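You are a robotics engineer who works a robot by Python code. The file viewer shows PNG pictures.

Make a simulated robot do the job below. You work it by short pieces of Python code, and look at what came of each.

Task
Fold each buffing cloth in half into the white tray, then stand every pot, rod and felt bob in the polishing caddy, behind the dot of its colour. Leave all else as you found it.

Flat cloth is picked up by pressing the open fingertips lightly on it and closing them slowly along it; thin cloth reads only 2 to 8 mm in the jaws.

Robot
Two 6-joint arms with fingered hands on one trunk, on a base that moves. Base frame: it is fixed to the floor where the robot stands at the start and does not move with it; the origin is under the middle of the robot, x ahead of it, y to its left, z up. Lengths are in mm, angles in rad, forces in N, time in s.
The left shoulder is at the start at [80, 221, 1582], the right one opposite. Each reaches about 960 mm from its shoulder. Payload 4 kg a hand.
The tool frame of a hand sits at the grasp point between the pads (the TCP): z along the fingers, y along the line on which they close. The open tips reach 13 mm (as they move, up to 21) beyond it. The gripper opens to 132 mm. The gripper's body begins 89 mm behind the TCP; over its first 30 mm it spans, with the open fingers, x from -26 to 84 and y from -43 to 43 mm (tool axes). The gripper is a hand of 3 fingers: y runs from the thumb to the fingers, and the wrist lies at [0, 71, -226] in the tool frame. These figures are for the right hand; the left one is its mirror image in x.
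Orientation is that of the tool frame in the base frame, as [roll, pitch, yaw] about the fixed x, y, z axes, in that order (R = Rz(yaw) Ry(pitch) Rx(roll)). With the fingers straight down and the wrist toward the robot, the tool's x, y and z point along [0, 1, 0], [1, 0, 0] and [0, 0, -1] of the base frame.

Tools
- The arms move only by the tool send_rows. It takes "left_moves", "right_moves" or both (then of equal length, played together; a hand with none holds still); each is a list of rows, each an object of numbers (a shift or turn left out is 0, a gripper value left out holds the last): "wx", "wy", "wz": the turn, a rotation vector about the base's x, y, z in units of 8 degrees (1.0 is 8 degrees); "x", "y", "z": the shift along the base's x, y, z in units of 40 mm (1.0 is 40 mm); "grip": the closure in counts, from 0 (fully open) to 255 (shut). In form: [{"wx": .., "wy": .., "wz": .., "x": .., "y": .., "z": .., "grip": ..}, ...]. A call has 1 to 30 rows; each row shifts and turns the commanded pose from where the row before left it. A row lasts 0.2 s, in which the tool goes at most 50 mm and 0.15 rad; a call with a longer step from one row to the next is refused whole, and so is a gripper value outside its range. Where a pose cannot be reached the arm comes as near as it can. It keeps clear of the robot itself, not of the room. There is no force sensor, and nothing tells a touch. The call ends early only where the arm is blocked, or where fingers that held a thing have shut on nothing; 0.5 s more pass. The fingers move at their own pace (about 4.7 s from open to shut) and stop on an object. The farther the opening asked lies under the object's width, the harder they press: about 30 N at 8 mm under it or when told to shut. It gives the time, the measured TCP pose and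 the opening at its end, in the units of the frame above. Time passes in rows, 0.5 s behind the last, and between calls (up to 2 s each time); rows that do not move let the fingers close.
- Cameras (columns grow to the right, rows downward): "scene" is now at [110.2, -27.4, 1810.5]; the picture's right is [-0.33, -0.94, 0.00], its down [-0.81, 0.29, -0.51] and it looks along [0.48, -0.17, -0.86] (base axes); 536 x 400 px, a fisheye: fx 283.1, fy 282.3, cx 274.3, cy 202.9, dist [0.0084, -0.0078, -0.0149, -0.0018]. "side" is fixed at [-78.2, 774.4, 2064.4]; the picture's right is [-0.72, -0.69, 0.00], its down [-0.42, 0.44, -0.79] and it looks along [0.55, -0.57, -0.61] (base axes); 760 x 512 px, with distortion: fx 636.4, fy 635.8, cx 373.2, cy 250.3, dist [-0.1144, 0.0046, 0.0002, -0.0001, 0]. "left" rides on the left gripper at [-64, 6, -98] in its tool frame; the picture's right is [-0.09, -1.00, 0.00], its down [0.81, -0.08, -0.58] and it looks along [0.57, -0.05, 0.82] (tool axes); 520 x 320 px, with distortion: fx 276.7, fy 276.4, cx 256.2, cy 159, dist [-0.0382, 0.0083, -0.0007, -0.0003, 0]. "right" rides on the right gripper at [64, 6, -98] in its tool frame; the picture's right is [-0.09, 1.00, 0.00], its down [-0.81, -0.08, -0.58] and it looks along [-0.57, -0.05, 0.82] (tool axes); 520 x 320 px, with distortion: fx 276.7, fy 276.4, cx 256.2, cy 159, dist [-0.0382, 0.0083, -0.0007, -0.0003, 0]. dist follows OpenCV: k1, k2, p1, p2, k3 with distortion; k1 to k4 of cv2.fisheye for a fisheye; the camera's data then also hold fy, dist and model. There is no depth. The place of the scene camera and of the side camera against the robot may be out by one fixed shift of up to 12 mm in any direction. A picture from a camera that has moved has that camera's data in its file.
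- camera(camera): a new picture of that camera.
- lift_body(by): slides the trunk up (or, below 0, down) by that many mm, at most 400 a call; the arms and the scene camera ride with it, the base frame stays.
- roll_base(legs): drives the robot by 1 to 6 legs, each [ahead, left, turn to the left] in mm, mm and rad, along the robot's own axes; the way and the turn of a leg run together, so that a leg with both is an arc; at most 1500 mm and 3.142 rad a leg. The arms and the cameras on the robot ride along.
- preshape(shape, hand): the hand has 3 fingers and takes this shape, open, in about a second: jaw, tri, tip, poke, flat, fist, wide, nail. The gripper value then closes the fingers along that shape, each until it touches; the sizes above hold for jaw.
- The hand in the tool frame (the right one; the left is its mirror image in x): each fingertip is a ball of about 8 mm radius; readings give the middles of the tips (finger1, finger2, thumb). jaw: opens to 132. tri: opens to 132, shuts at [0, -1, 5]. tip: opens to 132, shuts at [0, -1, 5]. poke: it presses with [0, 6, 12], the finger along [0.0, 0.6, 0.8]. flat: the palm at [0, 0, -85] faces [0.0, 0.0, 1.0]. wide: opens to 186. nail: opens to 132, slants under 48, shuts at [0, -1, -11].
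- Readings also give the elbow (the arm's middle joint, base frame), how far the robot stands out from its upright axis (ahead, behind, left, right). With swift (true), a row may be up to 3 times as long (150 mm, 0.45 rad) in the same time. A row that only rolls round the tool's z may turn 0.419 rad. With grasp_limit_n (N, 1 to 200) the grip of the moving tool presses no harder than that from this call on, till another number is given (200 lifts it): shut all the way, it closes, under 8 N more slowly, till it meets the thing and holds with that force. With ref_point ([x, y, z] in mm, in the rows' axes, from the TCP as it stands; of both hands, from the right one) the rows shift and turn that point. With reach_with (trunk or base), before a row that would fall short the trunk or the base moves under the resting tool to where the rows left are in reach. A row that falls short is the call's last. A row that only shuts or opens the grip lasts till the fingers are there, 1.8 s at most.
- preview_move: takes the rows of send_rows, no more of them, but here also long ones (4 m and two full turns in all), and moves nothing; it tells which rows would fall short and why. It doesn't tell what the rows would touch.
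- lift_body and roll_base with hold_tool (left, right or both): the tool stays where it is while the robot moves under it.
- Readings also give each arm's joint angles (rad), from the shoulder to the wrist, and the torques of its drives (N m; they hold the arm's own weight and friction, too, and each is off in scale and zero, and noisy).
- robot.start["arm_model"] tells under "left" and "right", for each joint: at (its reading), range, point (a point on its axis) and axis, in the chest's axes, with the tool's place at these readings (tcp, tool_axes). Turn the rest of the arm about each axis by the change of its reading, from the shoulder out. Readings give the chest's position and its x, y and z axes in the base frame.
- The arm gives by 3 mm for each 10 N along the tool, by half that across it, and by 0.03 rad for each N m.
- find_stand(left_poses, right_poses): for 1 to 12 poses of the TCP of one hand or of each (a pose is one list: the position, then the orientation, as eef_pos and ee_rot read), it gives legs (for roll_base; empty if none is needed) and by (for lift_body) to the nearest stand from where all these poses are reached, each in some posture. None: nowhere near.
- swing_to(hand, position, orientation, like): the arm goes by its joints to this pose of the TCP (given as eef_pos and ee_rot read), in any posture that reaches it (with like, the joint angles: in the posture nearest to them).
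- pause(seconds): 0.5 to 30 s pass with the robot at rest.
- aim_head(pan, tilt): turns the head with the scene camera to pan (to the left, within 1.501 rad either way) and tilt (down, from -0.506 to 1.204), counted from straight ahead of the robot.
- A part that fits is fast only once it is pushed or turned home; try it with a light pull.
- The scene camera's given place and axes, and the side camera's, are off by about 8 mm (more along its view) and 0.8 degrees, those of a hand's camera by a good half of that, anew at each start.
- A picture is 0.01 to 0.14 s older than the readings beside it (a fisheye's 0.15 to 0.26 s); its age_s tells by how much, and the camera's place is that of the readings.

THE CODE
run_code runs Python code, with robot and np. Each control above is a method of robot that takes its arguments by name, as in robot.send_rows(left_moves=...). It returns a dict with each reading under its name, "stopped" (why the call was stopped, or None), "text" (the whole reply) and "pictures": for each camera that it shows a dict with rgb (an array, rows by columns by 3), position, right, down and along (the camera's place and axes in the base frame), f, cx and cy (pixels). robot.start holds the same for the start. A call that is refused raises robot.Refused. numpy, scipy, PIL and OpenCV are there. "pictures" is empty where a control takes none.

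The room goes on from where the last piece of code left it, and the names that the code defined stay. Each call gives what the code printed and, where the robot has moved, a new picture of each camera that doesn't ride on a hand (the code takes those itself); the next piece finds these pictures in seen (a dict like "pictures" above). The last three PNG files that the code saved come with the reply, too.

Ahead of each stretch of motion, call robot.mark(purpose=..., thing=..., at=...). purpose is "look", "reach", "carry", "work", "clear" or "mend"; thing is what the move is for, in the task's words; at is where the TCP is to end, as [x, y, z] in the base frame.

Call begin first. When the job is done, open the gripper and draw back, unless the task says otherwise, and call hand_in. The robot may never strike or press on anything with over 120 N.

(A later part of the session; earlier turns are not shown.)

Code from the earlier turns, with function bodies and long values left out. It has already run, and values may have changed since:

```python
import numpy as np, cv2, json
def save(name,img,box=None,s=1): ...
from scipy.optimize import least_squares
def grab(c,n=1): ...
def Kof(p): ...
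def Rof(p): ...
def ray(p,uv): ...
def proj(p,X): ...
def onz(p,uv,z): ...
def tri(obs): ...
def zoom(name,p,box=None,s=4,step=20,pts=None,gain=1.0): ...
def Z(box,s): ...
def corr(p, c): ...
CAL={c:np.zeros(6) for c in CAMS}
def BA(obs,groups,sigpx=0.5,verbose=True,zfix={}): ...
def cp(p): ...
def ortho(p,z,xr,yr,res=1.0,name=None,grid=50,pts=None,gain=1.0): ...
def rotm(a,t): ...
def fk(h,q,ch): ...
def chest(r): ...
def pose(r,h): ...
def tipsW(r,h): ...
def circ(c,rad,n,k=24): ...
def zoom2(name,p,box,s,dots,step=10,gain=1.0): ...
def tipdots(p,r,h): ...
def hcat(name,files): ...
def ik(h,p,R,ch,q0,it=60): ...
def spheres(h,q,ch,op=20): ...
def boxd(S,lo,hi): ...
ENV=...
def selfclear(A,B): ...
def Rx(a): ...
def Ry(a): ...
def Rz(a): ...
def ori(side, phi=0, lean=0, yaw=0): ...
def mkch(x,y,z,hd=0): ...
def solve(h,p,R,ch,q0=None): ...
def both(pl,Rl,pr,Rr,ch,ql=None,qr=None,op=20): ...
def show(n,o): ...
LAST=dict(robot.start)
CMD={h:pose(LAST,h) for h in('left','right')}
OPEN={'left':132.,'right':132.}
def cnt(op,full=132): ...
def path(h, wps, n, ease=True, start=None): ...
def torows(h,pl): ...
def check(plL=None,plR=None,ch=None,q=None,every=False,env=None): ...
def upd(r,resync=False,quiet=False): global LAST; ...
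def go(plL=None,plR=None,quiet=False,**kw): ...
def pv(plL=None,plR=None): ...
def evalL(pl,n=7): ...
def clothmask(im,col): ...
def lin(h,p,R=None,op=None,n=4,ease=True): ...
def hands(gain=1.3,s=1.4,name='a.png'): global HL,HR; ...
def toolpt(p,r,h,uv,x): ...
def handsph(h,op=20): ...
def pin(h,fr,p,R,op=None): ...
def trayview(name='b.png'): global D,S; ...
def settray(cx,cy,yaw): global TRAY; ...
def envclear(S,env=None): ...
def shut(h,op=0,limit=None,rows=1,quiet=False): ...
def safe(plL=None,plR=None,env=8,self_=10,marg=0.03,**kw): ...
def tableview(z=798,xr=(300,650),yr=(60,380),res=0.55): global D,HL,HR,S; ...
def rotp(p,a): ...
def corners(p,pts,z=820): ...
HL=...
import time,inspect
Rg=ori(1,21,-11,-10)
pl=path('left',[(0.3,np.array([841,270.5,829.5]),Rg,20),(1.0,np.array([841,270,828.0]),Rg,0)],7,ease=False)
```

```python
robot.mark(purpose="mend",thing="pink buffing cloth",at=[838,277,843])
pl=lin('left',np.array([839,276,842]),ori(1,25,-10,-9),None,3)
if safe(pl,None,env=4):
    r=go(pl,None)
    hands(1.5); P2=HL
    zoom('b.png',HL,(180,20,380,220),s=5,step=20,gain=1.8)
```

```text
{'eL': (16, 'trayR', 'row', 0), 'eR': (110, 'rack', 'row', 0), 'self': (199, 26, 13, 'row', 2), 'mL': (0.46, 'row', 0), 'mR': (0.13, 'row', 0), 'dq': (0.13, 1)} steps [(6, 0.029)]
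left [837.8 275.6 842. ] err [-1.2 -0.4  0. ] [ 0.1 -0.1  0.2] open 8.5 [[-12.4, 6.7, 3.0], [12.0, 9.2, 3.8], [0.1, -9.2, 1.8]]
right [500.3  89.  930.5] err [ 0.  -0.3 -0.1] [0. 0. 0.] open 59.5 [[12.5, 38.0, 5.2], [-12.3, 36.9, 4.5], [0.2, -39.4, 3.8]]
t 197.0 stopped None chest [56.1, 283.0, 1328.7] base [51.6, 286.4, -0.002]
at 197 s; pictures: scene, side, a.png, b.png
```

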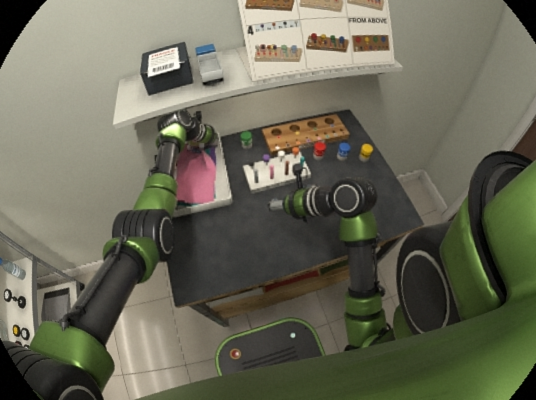

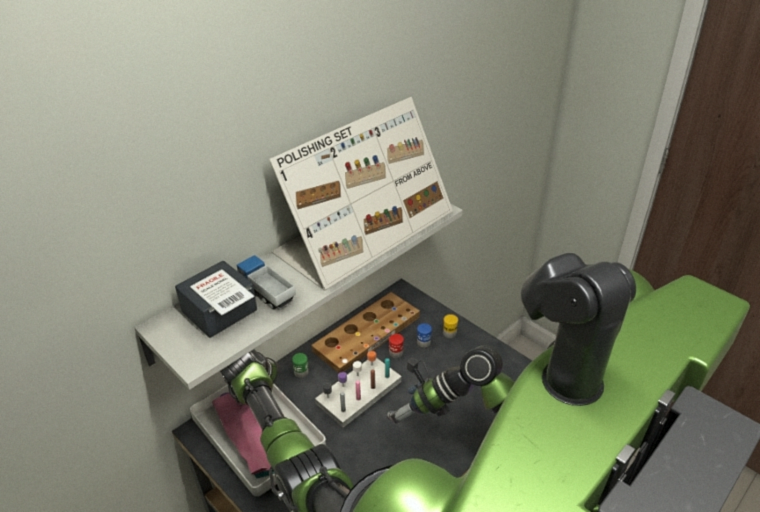

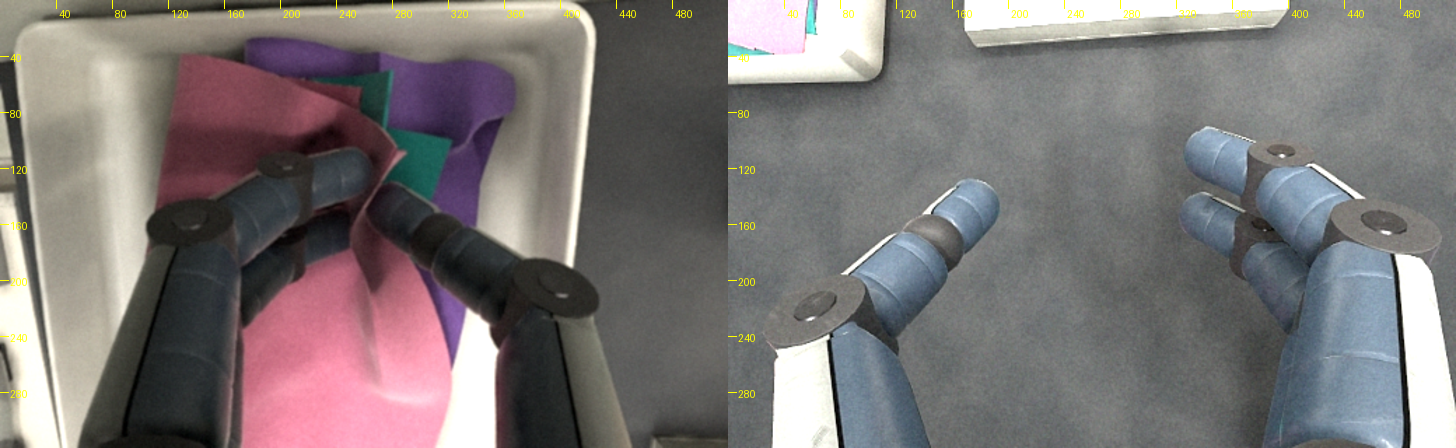

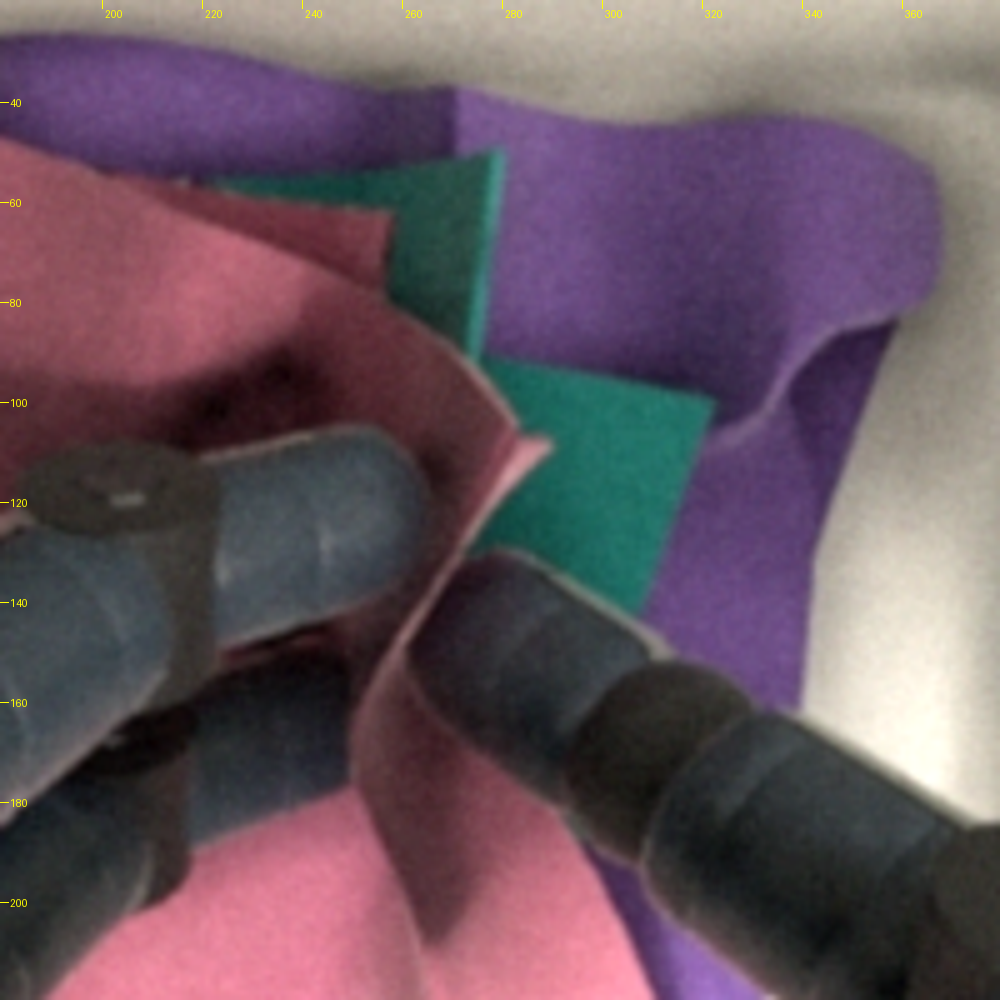

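```python
robot.mark(purpose="mend",thing="pink buffing cloth",at=[843,277,830])
pl=lin('left',np.array([843,277,830]),ori(1,23,-10,-9),None,3)
if safe(pl,None,env=4):
    r=go(pl,None)
    hands(1.5); P3=HL
    ortho(HL,818,(780,910),(200,400),res=0.22,name='b.png',grid=20,gain=1.8)
```

```text
{'eL': (18, 'trayR', 'row', 2), 'eR': (110, 'rack', 'row', 0), 'self': (201, 26, 13, 'row', 0), 'mL': (0.47, 'row', 2), 'mR': (0.13, 'row', 0), 'dq': (0.11, 0)} steps [(5, 0.014)]
left [842.1 276.8 830.8] err [-0.9 -0.2  0.8] [-0.  -0.2 -0.1] open 8.5 [[-12.4, 6.7, 3.0], [12.0, 9.2, 3.8], [0.1, -9.2, 1.8]]
right [499.9  89.2 930.8] err [-0.4 -0.1  0.2] [0. 0. 0.] open 59.5 [[12.5, 38.0, 5.2], [-12.3, 36.9, 4.5], [0.2, -39.4, 3.8]]
t 198.9 stopped None chest [55.5, 283.3, 1328.7] base [51.6, 286.4, -0.002]
at 199 s; pictures: scene, side, a.png, b.png
```

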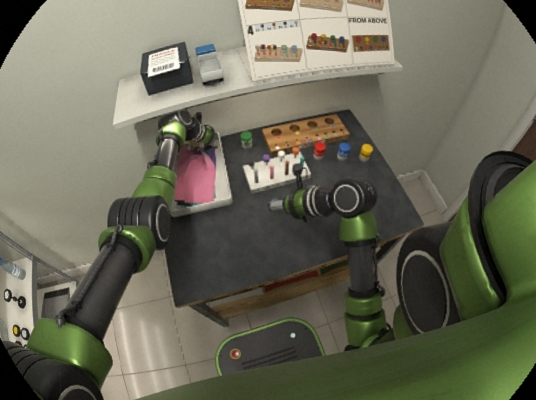

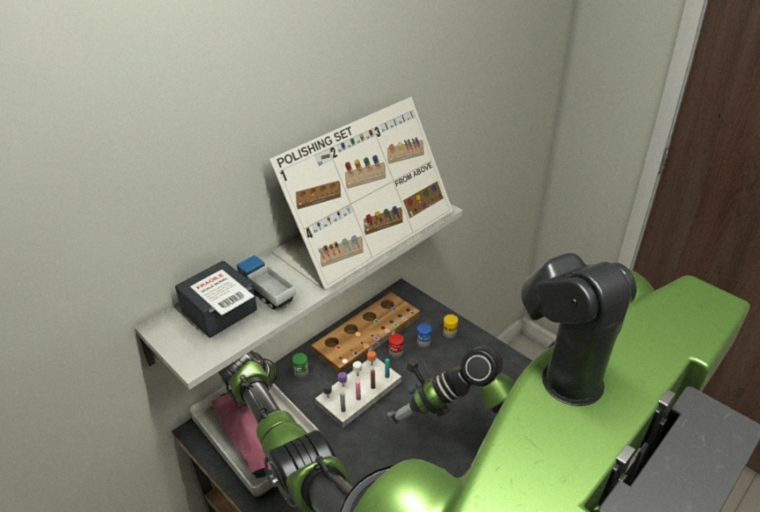

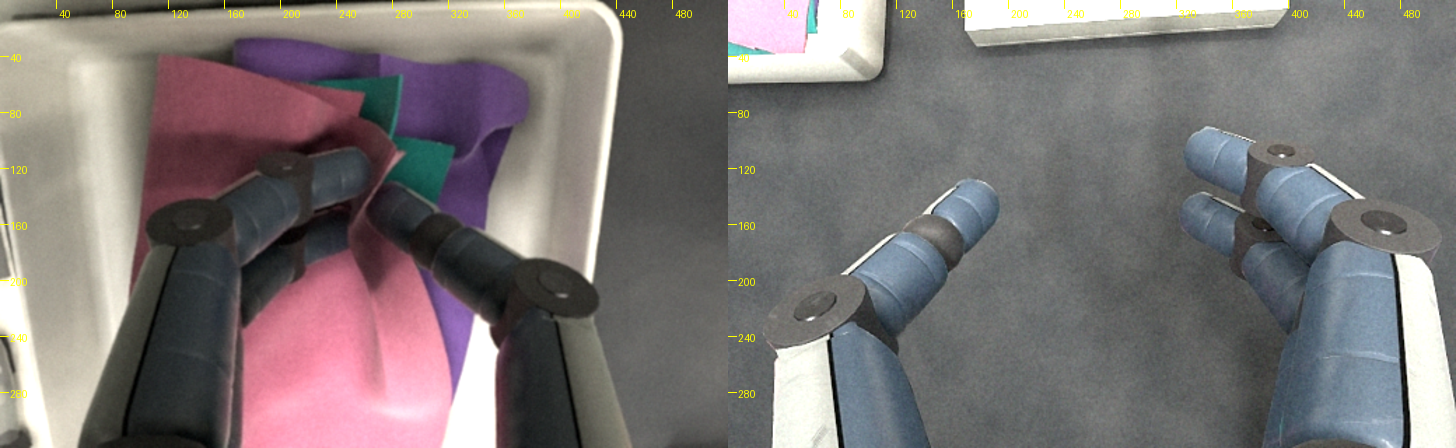

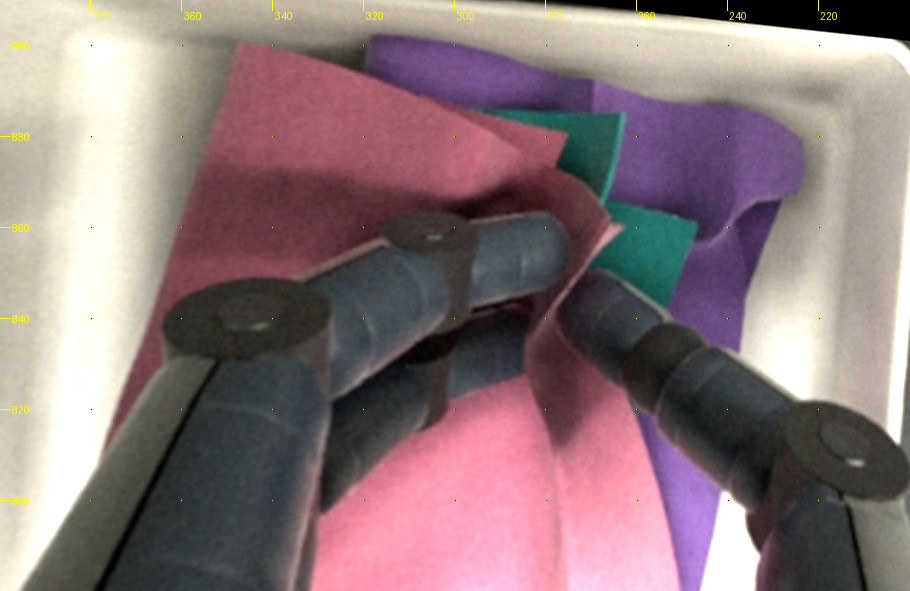

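```python
Rg=ori(1,25,-10,-7)
pl=lin('left',np.array([848,285,830.5]),Rg,None,3)
if safe(pl,None,env=4):
    r=go(pl,None)
    hands(1.5)
    ortho(HL,818,(780,910),(200,400),res=0.22,name='b.png',grid=20,gain=1.8)
```

```text
{'eL': (19, 'trayR', 'row', 0), 'eR': (110, 'rack', 'row', 0), 'self': (205, 28, 15, 'row', 0), 'mL': (0.48, 'row', 0), 'mR': (0.13, 'row', 0), 'dq': (0.08, 0)} steps [(4, 0.018)]
left [847.8 284.2 830.1] err [-0.2 -0.8 -0.4] [ 0.1 -0.  -0.1] open 8.5 [[-12.4, 6.7, 3.0], [12.0, 9.2, 3.8], [0.1, -9.2, 1.8]]
right [500.3  89.  930.5] err [ 0.  -0.3 -0.1] [0. 0. 0.] open 59.5 [[12.5, 38.0, 5.2], [-12.3, 36.9, 4.5], [0.2, -39.4, 3.8]]
t 200.2 stopped None chest [56.2, 283.0, 1328.6] base [51.7, 286.4, -0.002]
at 200 s; pictures: scene, side, a.png, b.png
```

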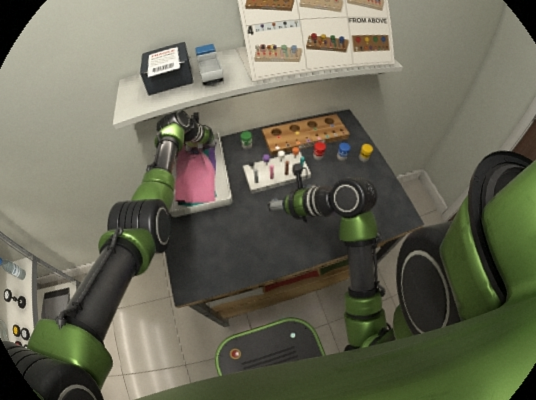

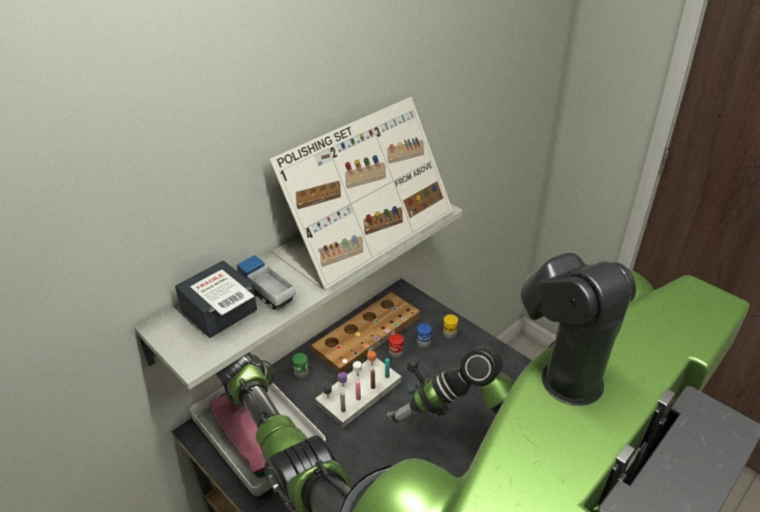

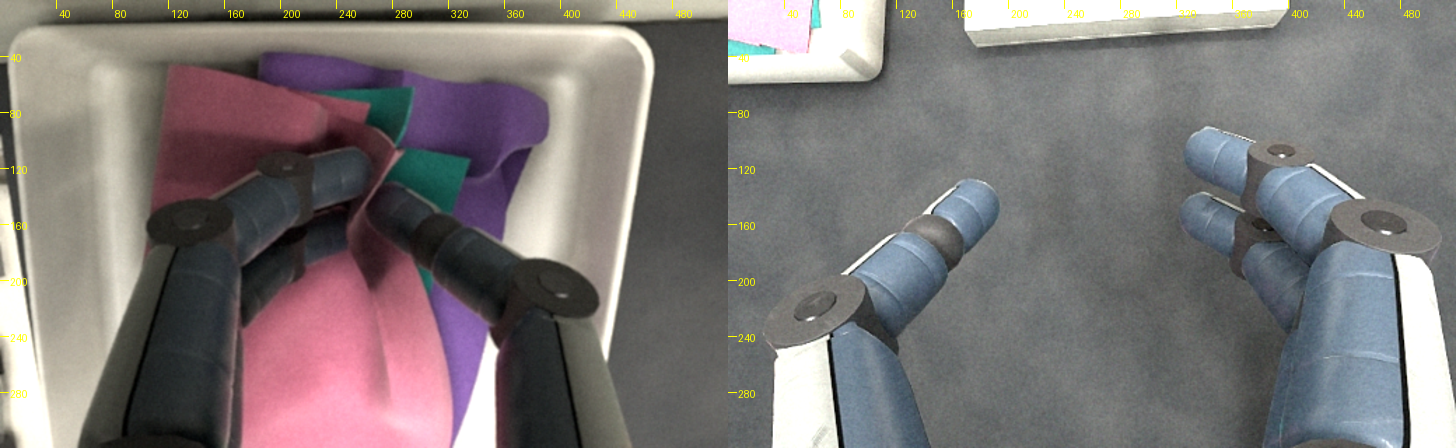

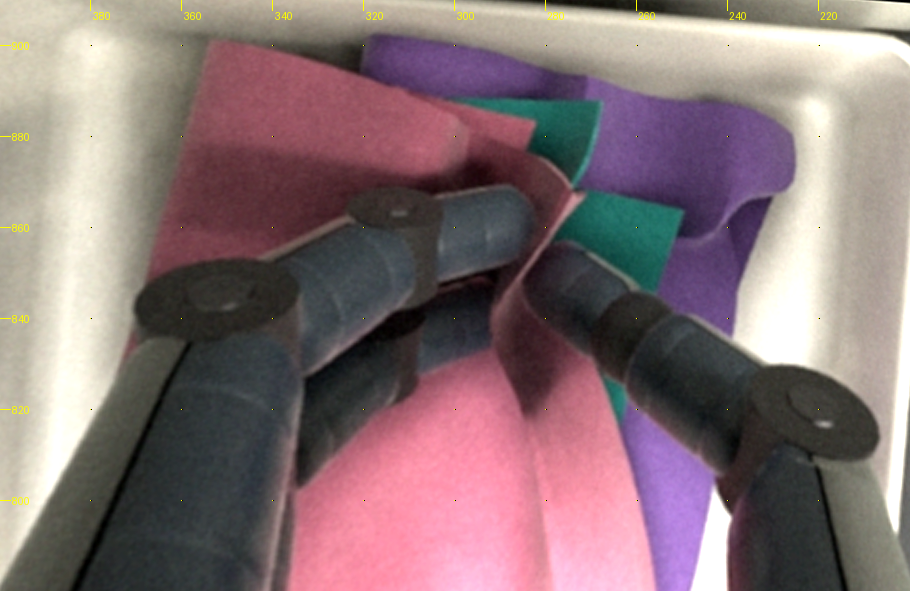

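```python
robot.mark(purpose="clear",thing="pink buffing cloth",at=[770,290,905])
Rg=ori(1,25,-10,-7)
pl=[(np.array([848,286,830.5]),Rg,12),(np.array([848,287,831.5]),Rg,18)]
pl+=path('left',[(0.35,np.array([846,288,852]),ori(1,32,-7,-5),24),(0.7,np.array([815,290,888]),ori(1,42,-2,-2),40),(1.0,np.array([770,290,905]),ori(1,45,0,0),56)],8,start=pl[-1])
if safe(pl,None,env=4):
    r=go(pl,None)
    hands(1.3)
    ortho(HL,816,(690,920),(190,430),res=0.3,name='b.png',grid=20,gain=1.5)
    trayview('c.png')
```

```text
Traceback (most recent call last):
  File "code111", line 4, in <module>
    pl+=path('left',[(0.35,np.array([846,288,852]),ori(1,32,-7,-5),24),(0.7,np.array([815,290,888]),ori(1,42,-2,-2),40),(1.0,np.array([770,290,905]),ori(1,45,0,0),56)],8,start=pl[-1])
        ~~~~^^^^^^^^^^^^^^^^^^^^^^^^^^^^^^^^^^^^^^^^^^^^^^^^^^^^^^^^^^^^^^^^^^^^^^^^^^^^^^^^^^^^^^^^^^^^^^^^^^^^^^^^^^^^^^^^^^^^^^^^^^^^^^^^^^^^^^^^^^^^^^^^^^^^^^^^^^^^^^^^^^^^^^^^^^^
  File "code11", line 8, in path
    p0,R0_=start or CMD[h]; fr=[0]+[w[0] for w in wps]; Ps=[p0];Rs=[R0_];Os=[OPEN[h]]
    ^^^^^^
ValueError: too many values to unpack (expected 2)
at 200 s; pictures: none, as the robot has not moved
```

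```python
def seq(h,segs):
    """segs: list of (wps,n,ease); chained paths"""
    c0,o0=CMD[h],OPEN[h]; out=[]
    try:
        for s in segs:
            wps,n=s[0],s[1]; e=s[2] if len(s)>2 else True
            p=path(h,wps,n,ease=e); out+=p
            CMD[h]=(p[-1][0],p[-1][1]); OPEN[h]=p[-1][2]
    finally:
        CMD[h],OPEN[h]=c0,o0
    return out
A=np.array
pl=seq('left',[([(0.5,A([848,286,830.5]),Rg,13),(1,A([848,287,831.5]),Rg,18)],2,False),
 ([(0.35,A([846,288,852]),ori(1,32,-7,-5),24),(0.7,A([815,290,888]),ori(1,42,-2,-2),40),(1.0,A([770,290,905]),ori(1,45,0,0),56)],8)])
if safe(pl,None,env=4):
    r=go(pl,None)
    hands(1.3)
    ortho(HL,816,(690,920),(190,430),res=0.3,name='b.png',grid=20,gain=1.5)
    trayview('c.png')
```

```text
{'eL': (19, 'shelfL', 'row', 5), 'eR': (110, 'rack', 'row', 0), 'self': (195, 16, 13, 'row', 9), 'mL': (0.54, 'row', 0), 'mR': (0.13, 'row', 0), 'dq': (0.19, 6)} steps [(24, 0.087)]
left [769.8 289.9 905.6] err [-0.2 -0.1  0.6] [-0.1  0.1 -0.1] open 55.0 [[-11.7, 35.8, 4.8], [11.5, 35.0, 4.5], [-0.2, -36.7, 3.7]]
right [500.2  89.2 930.6] err [-0.1 -0.1  0. ] [0. 0. 0.] open 59.5 [[12.5, 38.0, 5.2], [-12.3, 36.9, 4.5], [0.2, -39.4, 3.8]]
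t 203.2 stopped None chest [55.2, 283.4, 1328.7] base [51.6, 286.4, -0.002]
scene noise 1.658172562710942
side noise 2.3415396596387446
at 203 s; pictures: scene, side, a.png, b.png, c.png
```

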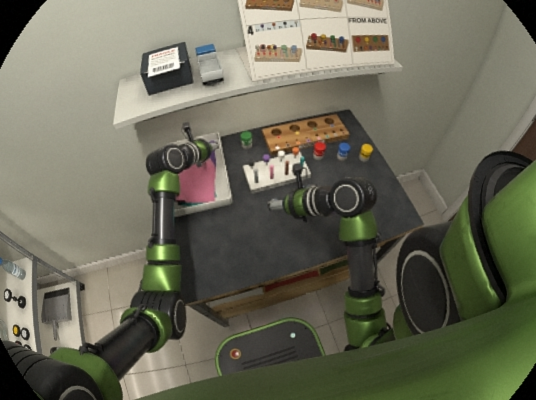

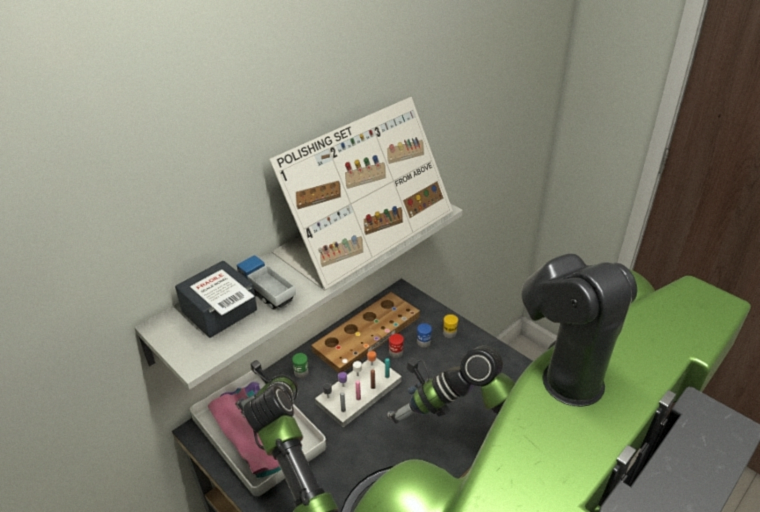

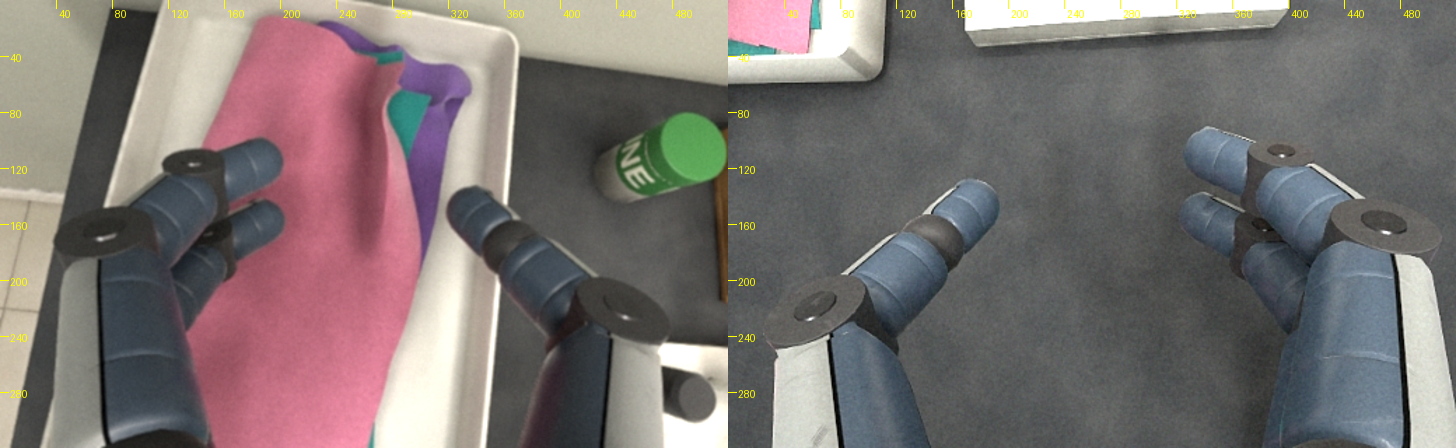

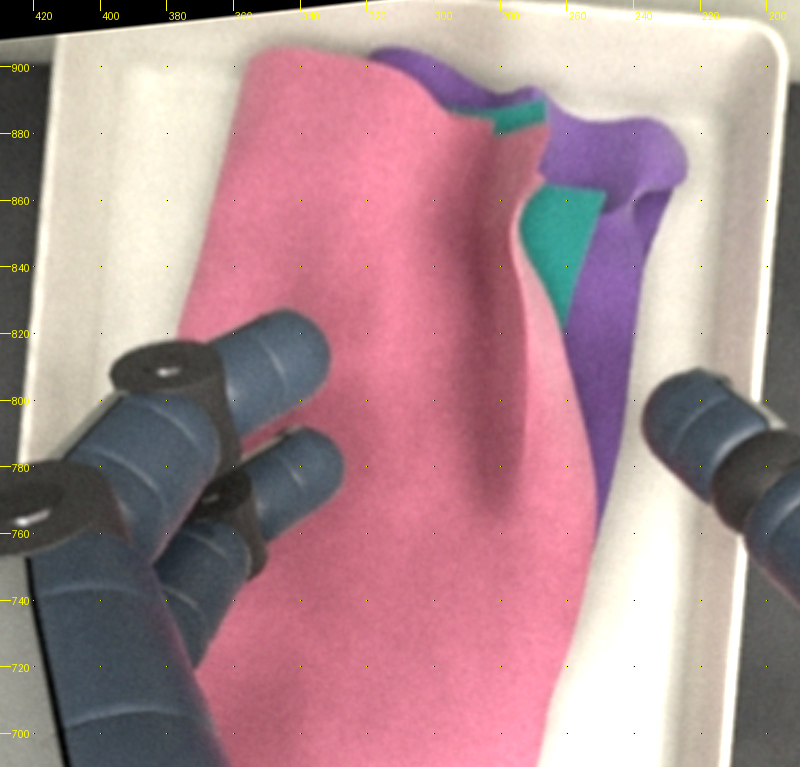

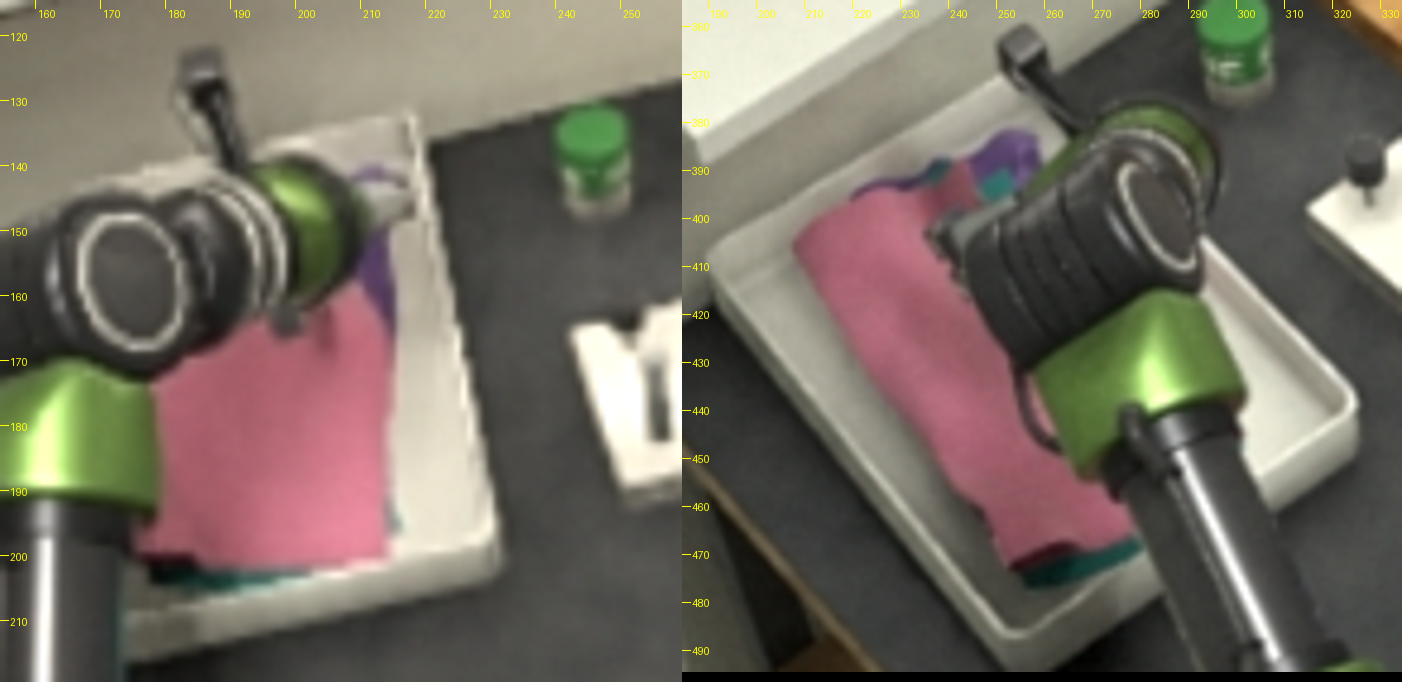

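```python
import types
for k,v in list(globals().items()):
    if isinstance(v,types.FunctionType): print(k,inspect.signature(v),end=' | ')
print()
print(ENV)
print(CAL)
print({k:(v if k!='rgb' else v.shape) for k,v in HL.items()})
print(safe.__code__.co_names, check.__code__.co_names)
zoom('a.png',HL,(400,60,520,170),s=8,step=10)
```

```text
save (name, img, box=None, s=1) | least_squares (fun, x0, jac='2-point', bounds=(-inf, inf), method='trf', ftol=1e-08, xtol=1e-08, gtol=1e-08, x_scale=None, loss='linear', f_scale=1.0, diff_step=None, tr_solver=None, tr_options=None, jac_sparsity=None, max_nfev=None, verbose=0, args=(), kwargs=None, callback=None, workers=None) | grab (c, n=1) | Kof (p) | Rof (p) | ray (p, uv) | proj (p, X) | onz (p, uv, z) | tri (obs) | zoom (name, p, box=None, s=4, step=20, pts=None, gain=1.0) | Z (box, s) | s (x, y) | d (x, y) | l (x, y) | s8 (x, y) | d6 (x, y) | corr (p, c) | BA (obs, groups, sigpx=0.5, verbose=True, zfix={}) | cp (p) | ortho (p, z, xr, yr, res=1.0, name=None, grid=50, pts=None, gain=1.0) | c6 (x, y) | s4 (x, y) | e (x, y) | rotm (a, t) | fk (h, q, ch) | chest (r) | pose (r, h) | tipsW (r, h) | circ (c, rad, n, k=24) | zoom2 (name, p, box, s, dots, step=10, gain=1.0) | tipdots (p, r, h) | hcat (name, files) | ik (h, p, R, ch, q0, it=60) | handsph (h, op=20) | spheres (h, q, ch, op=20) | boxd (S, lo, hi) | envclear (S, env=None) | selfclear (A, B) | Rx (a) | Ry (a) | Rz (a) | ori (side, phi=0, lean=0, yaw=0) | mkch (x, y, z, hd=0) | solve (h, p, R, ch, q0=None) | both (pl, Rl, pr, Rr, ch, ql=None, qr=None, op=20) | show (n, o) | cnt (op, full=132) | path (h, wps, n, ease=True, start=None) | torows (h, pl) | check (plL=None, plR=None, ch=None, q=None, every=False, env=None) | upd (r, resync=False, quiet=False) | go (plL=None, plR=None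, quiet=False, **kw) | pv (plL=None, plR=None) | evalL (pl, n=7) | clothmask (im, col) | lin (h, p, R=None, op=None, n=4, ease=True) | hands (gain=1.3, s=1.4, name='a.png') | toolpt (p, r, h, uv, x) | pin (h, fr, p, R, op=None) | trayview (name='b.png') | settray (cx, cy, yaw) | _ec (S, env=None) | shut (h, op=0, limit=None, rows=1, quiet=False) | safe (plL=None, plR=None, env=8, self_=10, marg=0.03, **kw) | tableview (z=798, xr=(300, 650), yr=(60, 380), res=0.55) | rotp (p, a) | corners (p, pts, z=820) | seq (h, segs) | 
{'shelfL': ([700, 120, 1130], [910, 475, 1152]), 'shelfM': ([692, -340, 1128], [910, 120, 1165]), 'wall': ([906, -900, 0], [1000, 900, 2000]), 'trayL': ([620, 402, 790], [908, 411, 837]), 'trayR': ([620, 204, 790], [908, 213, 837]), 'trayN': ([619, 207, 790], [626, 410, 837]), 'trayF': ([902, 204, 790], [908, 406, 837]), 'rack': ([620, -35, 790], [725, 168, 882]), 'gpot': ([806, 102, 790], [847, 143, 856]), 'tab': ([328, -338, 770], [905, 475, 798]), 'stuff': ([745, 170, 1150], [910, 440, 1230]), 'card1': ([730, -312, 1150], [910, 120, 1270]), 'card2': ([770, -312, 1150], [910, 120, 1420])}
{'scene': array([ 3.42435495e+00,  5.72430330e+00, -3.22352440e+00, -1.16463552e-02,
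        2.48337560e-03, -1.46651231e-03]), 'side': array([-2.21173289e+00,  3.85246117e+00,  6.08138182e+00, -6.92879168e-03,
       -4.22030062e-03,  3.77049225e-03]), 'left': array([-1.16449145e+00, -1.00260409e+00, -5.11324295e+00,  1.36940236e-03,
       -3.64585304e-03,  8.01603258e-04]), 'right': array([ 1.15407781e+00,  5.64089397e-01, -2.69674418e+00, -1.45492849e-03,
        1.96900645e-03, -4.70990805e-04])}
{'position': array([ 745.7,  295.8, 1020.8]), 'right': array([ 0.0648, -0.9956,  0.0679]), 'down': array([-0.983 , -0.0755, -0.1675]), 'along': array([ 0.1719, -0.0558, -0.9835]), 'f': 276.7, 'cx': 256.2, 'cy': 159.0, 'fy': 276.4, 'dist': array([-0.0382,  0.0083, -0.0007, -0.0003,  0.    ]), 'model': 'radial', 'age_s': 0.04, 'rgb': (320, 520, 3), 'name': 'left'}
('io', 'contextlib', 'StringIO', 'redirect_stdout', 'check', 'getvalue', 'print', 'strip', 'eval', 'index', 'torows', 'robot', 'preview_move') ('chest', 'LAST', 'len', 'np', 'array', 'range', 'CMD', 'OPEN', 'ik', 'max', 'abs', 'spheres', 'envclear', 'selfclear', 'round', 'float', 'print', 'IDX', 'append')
at 203 s; pictures: a.png
```

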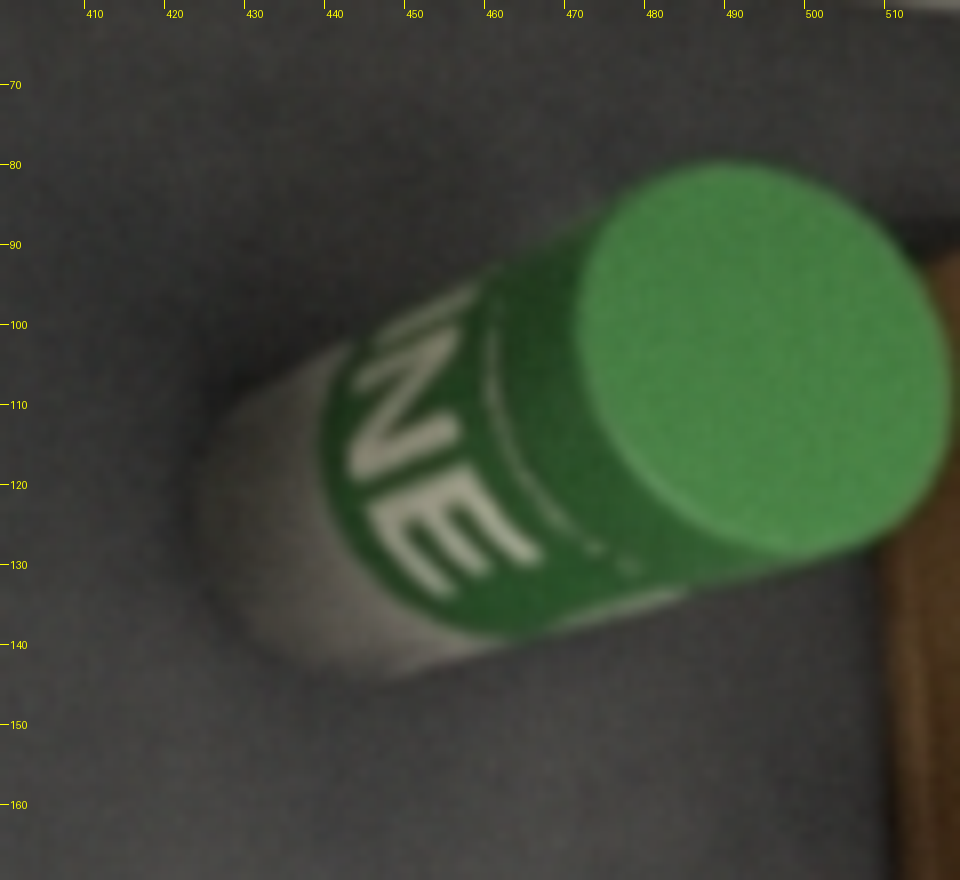

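```python
from scipy.ndimage import map_coordinates, gaussian_filter1d
import cv2
from PIL import Image, ImageDraw
def edges(p,c,z,r,w=3.0,ang=None,n=72,feat=None,sign=0):
    """edge pixels of a horizontal circle; p raw picture. sign +1: feature rises outward"""
    q=cp(p); im=np.asarray(p['rgb'],float)
    if feat is not None: im=feat(im)[...,None]
    a=np.linspace(0,2*np.pi,n,endpoint=False) if ang is None else np.radians(np.linspace(ang[0],ang[1],n))
    rs=np.arange(max(r-w,0.2),r+w+1e-6,0.1); out=[];st=[]
    for t in a:
        X=np.c_[c[0]+rs*np.cos(t),c[1]+rs*np.sin(t),np.full(len(rs),z)]
        uv=np.asarray(proj(q,X)).reshape(-1,2)
        if uv.min()<1 or uv[:,0].max()>im.shape[1]-2 or uv[:,1].max()>im.shape[0]-2: continue
        pr=np.stack([map_coordinates(im[...,k],[uv[:,1],uv[:,0]],order=1) for k in range(im.shape[2])],1)
        g=gaussian_filter1d(pr,3.5,axis=0,order=1,mode='nearest')
        m=np.linalg.norm(g,axis=1) if sign==0 else sign*g.sum(1)
        i=int(np.argmax(m))
        if i<2 or i>len(rs)-3: continue
        out.append(uv[i]); st.append(m[i])
    return np.array(out),np.array(st)
def fitc(obs,c,z,r,fixz=False,fixr=False,fs=0.25):
    def un(x): 
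        x=list(x); cc=x[:2]; k=2
        zz=z if fixz else x[k]; k+=0 if fixz else 1
        rr=r if fixr else x[k]
        return cc,zz,rr
    R=[(np.asarray(cp(p)['position'],float),np.asarray(ray(cp(p),uv)).reshape(-1,3)) for p,uv in obs]
    def f(x):
        cc,zz,rr=un(x); e=[]
        for o,dv in R:
            P=o+dv*((zz-o[2])/dv[:,2])[:,None]
            e.append(np.hypot(P[:,0]-cc[0],P[:,1]-cc[1])-rr)
        return np.concatenate(e)
    x0=list(c[:2])+([] if fixz else [z])+([] if fixr else [r])
    s_=least_squares(f,x0,loss='cauchy',f_scale=fs)
    cc,zz,rr=un(s_.x); e=f(s_.x)
    return np.array([cc[0],cc[1],zz]),rr,float(np.median(np.abs(e))),float(np.mean(np.abs(e)<0.4))
def circle(ps,c,z,r,w=3.0,fixz=None,fixr=False,it=3,quiet=False,**kw):
    if isinstance(ps,dict): ps=[ps]
    if fixz is None: fixz=len(ps)==1
    c=np.array([c[0],c[1],z],float); cs=[c[:2].copy() for p in ps]; rs=[r]*len(ps); obs=[]
    for j,p in enumerate(ps):
        ww=w
        for k in range(it):
            uv,st=edges(p,cs[j],z,rs[j],ww,**kw)
            if len(uv)<6: break
            cc,rr,e,fr=fitc([(p,uv)],cs[j],z,rs[j],True,fixr,fs=0.6 if k==0 else 0.25); cs[j]=cc[:2]; rs[j]=rr; ww=max(1.2,ww*0.55)
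        obs.append((p,uv))
        if not quiet and len(ps)>1: print('   view',j,cs[j].round(2),'d',round(2*rs[j],2),'e',round(e,2),round(fr,2),len(uv))
    cc,rr,e,fr=fitc(obs,np.mean(cs,0),z,np.mean(rs),fixz,fixr)
    if not quiet: print('circle',cc.round(2),'d',round(2*rr,2),'e',round(e,2),round(fr,2),sum(len(o[1]) for o in obs))
    return cc,rr
def ov(p,z,c,half,circs=(),res=0.12,gain=1.3,grid=10):
    """ortho crop (x up, y left) with circles [(x,y,z,r)] drawn as dots"""
    q=cp(p); hx,hy=(half,half) if np.isscalar(half) else half
    xs=np.arange(c[0]+hx,c[0]-hx,-res); ys=np.arange(c[1]+hy,c[1]-hy,-res)
    Y,X=np.meshgrid(ys,xs); P=np.c_[X.ravel(),Y.ravel(),np.full(X.size,z)]
    uv=np.asarray(proj(q,P)).reshape(X.shape+(2,)).astype(np.float32)
    im=cv2.remap(np.asarray(p['rgb'],np.float32),uv[...,0],uv[...,1],cv2.INTER_CUBIC)
    I=Image.fromarray(np.clip(im*gain,0,255).astype(np.uint8)); D_=ImageDraw.Draw(I)
    for g in np.arange(np.ceil(xs[-1]/grid)*grid,xs[0],grid): v=(xs[0]-g)/res; D_.line([0,v,8,v],fill='yellow'); D_.text((10,v-5),'%d'%g,fill='yellow')
    for g in np.arange(np.ceil(ys[-1]/grid)*grid,ys[0],grid): u=(ys[0]-g)/res; D_.line([u,0,u,8],fill='yellow'); D_.text((u+2,8),'%d'%g,fill='yellow')
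    o=np.asarray(q['position'],float)
    for (x,y,zz,r) in circs:
        for t in np.linspace(0,2*np.pi,24 if r>4 else 12,endpoint=False):
            Q=np.array([x+r*np.cos(t),y+r*np.sin(t),zz]); Q=o+(Q-o)*(z-o[2])/(Q[2]-o[2])
            u=(ys[0]-Q[1])/res; v=(xs[0]-Q[0])/res; D_.ellipse([u-1,v-1,u+1,v+1],fill='cyan')
    return I
def sheet(name,ims):
    W=sum(i.width for i in ims)+4*(len(ims)-1);H=max(i.height for i in ims); o=Image.new('RGB',(W,H)); x=0
    for i in ims: o.paste(i,(x,0)); x+=i.width+4
    o.save(name)
G0=grab('left',4)
g=onz(cp(G0),(495,104),852)[0]; print(g)
c,rr=circle(G0,g,852,18)
sheet('a.png',[ov(G0,852,c+A([10,25,0]),55,[(c[0],c[1],852,rr),(c[0],c[1],797,rr)],gain=1.6)])
print(handsph('left',20))
```

```text
left noise 3.11536196393405
[829.6602524  118.05948402 852.        ]
circle [829.59 117.85 852.  ] d 37.27 e 0.09 0.97 62
[[  12.           18.            5.            9.        ]
 [  12.           35.71428571  -16.           11.        ]
 [  12.           41.78571429  -31.           11.        ]
 [  12.           47.85714286  -47.           13.        ]
 [  12.           38.92857143  -66.           13.        ]
 [ -12.           18.            5.            9.        ]
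 [ -12.           35.71428571  -16.           11.        ]
 [ -12.           41.78571429  -31.           11.        ]
 [ -12.           47.85714286  -47.           13.        ]
 [ -12.           38.92857143  -66.           13.        ]
 [   0.          -18.            5.            9.        ]
 [   0.          -29.71428571  -16.           11.        ]
 [   0.          -38.78571429  -31.           11.        ]
 [   0.          -47.85714286  -47.           13.        ]
 [   0.          -38.92857143  -66.           13.        ]
 [   0.            0.         -115.           45.        ]
 [   0.           10.         -145.           46.        ]
 [   0.           28.         -174.           44.        ]
 [ -66.            6.         -108.           22.        ]
 [ -45.            6.         -125.           18.        ]]
at 203 s; pictures: a.png
```

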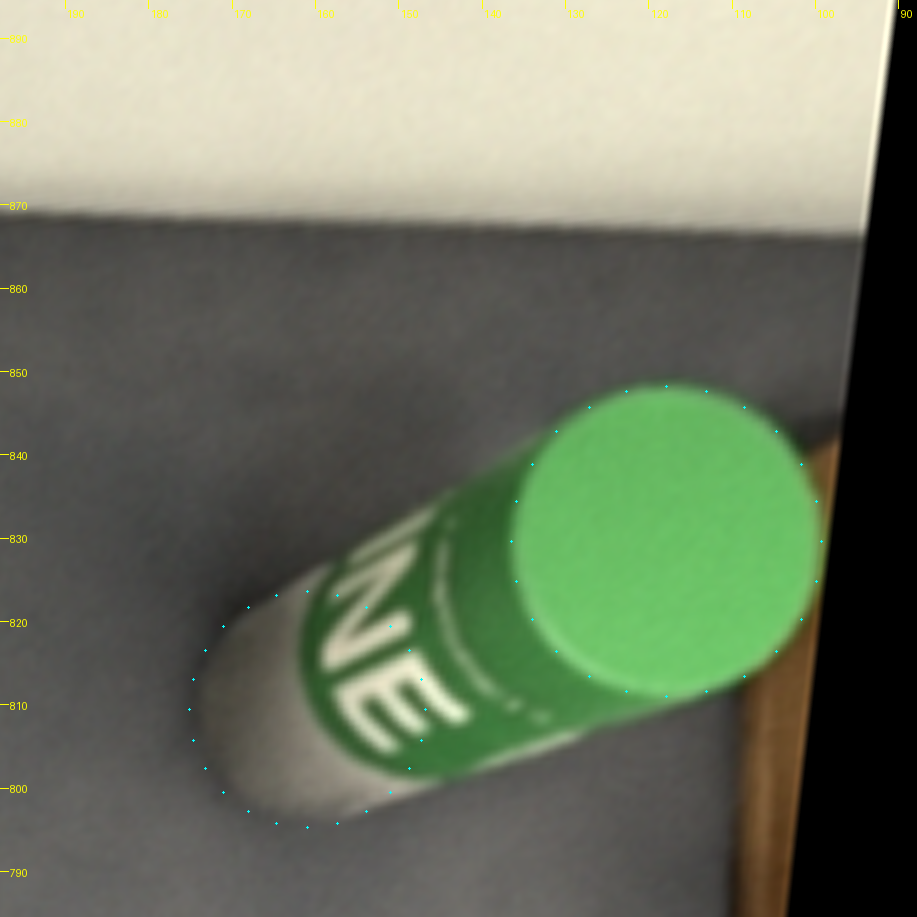

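```python
ENV.pop('gpot',None); RACKBOX=ENV.pop('rack')
ENV['rackb']=([620,-38,790],[726,166,817]); ENV['caddy']=([738,-243,790],[861,53,824])
ITEMS={'pgreen':[829.6,118,18.7,852],'pred':[696.8,-100.9,18.7,852],'pblue':[668.8,-180.7,18.7,852],'pyellow':[639.7,-257.3,18.7,852],
 'rgrey':[650,137.7,5,878],'rpink':[649.5,87,5,878],'rbrown':[649,37,5,878],'rteal':[648,-13.2,5,878],
 'bblack':[706,137,10,858],'bpurple':[705,87,10,858],'bwhite':[704,36.6,10,858],'borange':[703,-13.8,10,858]}
def clr(h,pl,skip=()):
    best=(1e9,)
    for i,(p,R,op) in enumerate(pl):
        S_=np.array(handsph(h,max(op,0))); P=p+S_[:,:3]@R.T
        for k,(x,y,rr,zt) in ITEMS.items():
            if k in skip: continue
            dr=np.maximum(np.hypot(P[:,0]-x,P[:,1]-y)-rr,0); dz=np.maximum(P[:,2]-zt,0)
            dd=np.hypot(dr,dz)-S_[:,3]; j=int(dd.argmin())
            if dd[j]<best[0]: best=(round(float(dd[j]),1),k,'sph',j,'row',i)
    return best
pl=seq('left',[([(0.65,A([790,165,897]),ori(1,44,0,-4),56),(1,A([800,120,884]),ori(1,42,0,-5),56)],9),([(1,A([827,118,842]),ori(1,36,0,-5),56)],5)])
print(safe(pl,None),clr('left',pl,['pgreen']),clr('left',pl))
import io,contextlib
ch=mkch(56,32,1328.7)
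def tst(h,p,R,op=20,ch=ch):
    q0=np.array(LAST[h+'_joint angles'])
    o=solve(h,A(p,float),R,ch,q0)
    return o
print(tst('left',[826,-132,849],ori(1,36)))
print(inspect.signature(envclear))
```

```text
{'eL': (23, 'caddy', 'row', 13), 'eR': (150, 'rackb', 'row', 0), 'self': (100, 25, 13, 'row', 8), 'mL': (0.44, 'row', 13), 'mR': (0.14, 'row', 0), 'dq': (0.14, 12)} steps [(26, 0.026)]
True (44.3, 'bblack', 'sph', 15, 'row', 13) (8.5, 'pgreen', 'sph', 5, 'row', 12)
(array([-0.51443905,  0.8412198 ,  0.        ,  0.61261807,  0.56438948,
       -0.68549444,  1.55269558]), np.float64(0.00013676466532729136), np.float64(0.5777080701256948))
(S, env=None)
at 203 s; pictures: scene, side
```

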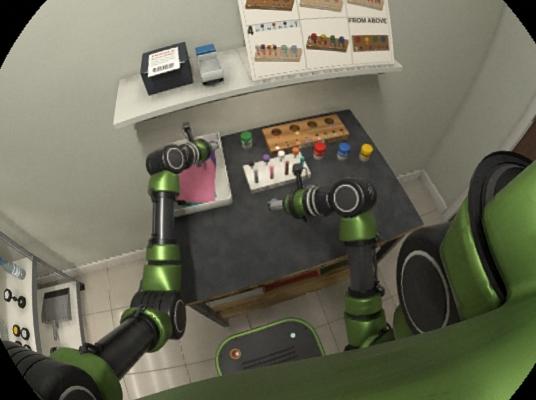

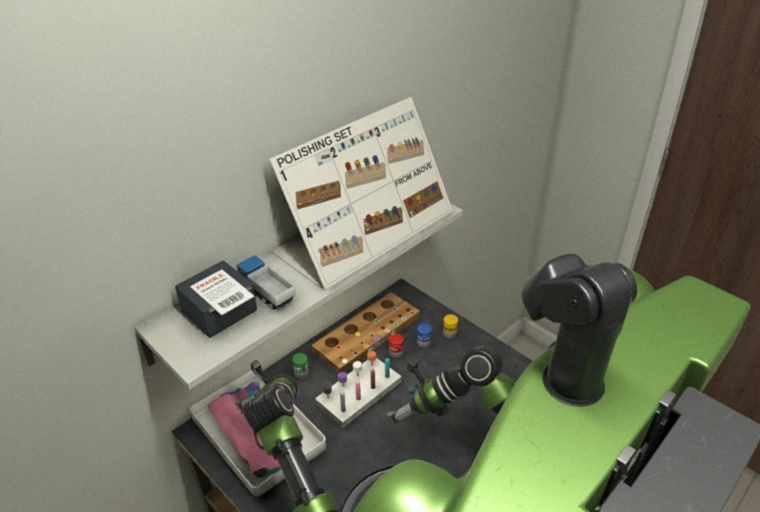

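```python
robot.mark(purpose="reach",thing="green pot",at=[827,118,842])
pl=seq('left',[([(0.65,A([788,168,897]),ori(1,44,0,-6),56),(1,A([800,121,882]),ori(1,41,0,-8),56)],9)])
if safe(pl,None):
    r=go(pl,None)
    G1=grab('left',4)
    c,rr=circle([G0,G1],(829.6,118),852,18.6)
    zoom('a.png',G1,None,s=2,step=40,gain=1.3)
    sheet('b.png',[ov(G1,c[2],c,40,[(c[0],c[1],c[2],rr)],gain=1.4)])
```

```text
{'eL': (35, 'shelfL', 'row', 8), 'eR': (150, 'rackb', 'row', 0), 'self': (107, 25, 13, 'row', 8), 'mL': (0.95, 'row', 8), 'mR': (0.14, 'row', 0), 'dq': (0.08, 6)} steps [(25, 0.023)]
left [799.1 120.5 881.8] err [-0.9 -0.5 -0.2] [ 0.3 -0.1  0.2] open 55.2 [[-11.7, 35.8, 4.8], [11.8, 36.2, 4.5], [-0.2, -36.7, 3.7]]
right [500.2  88.7 930.5] err [-0.1 -0.6 -0.1] [0. 0. 0.] open 59.5 [[12.5, 38.0, 5.2], [-12.3, 36.9, 4.5], [0.2, -39.4, 3.8]]
t 205.6 stopped None chest [55.7, 282.7, 1328.7] base [51.6, 286.4, -0.002]
left noise 4.831267016927069
   view 0 [829.59 117.85] d 37.26 e 0.1 0.97 62
   view 1 [829.5  116.89] d 36.97 e 0.1 0.97 72
circle [829.93 116.84 851.01] d 37.32 e 0.13 0.97 134
at 206 s; pictures: scene, side, a.png, b.png
```

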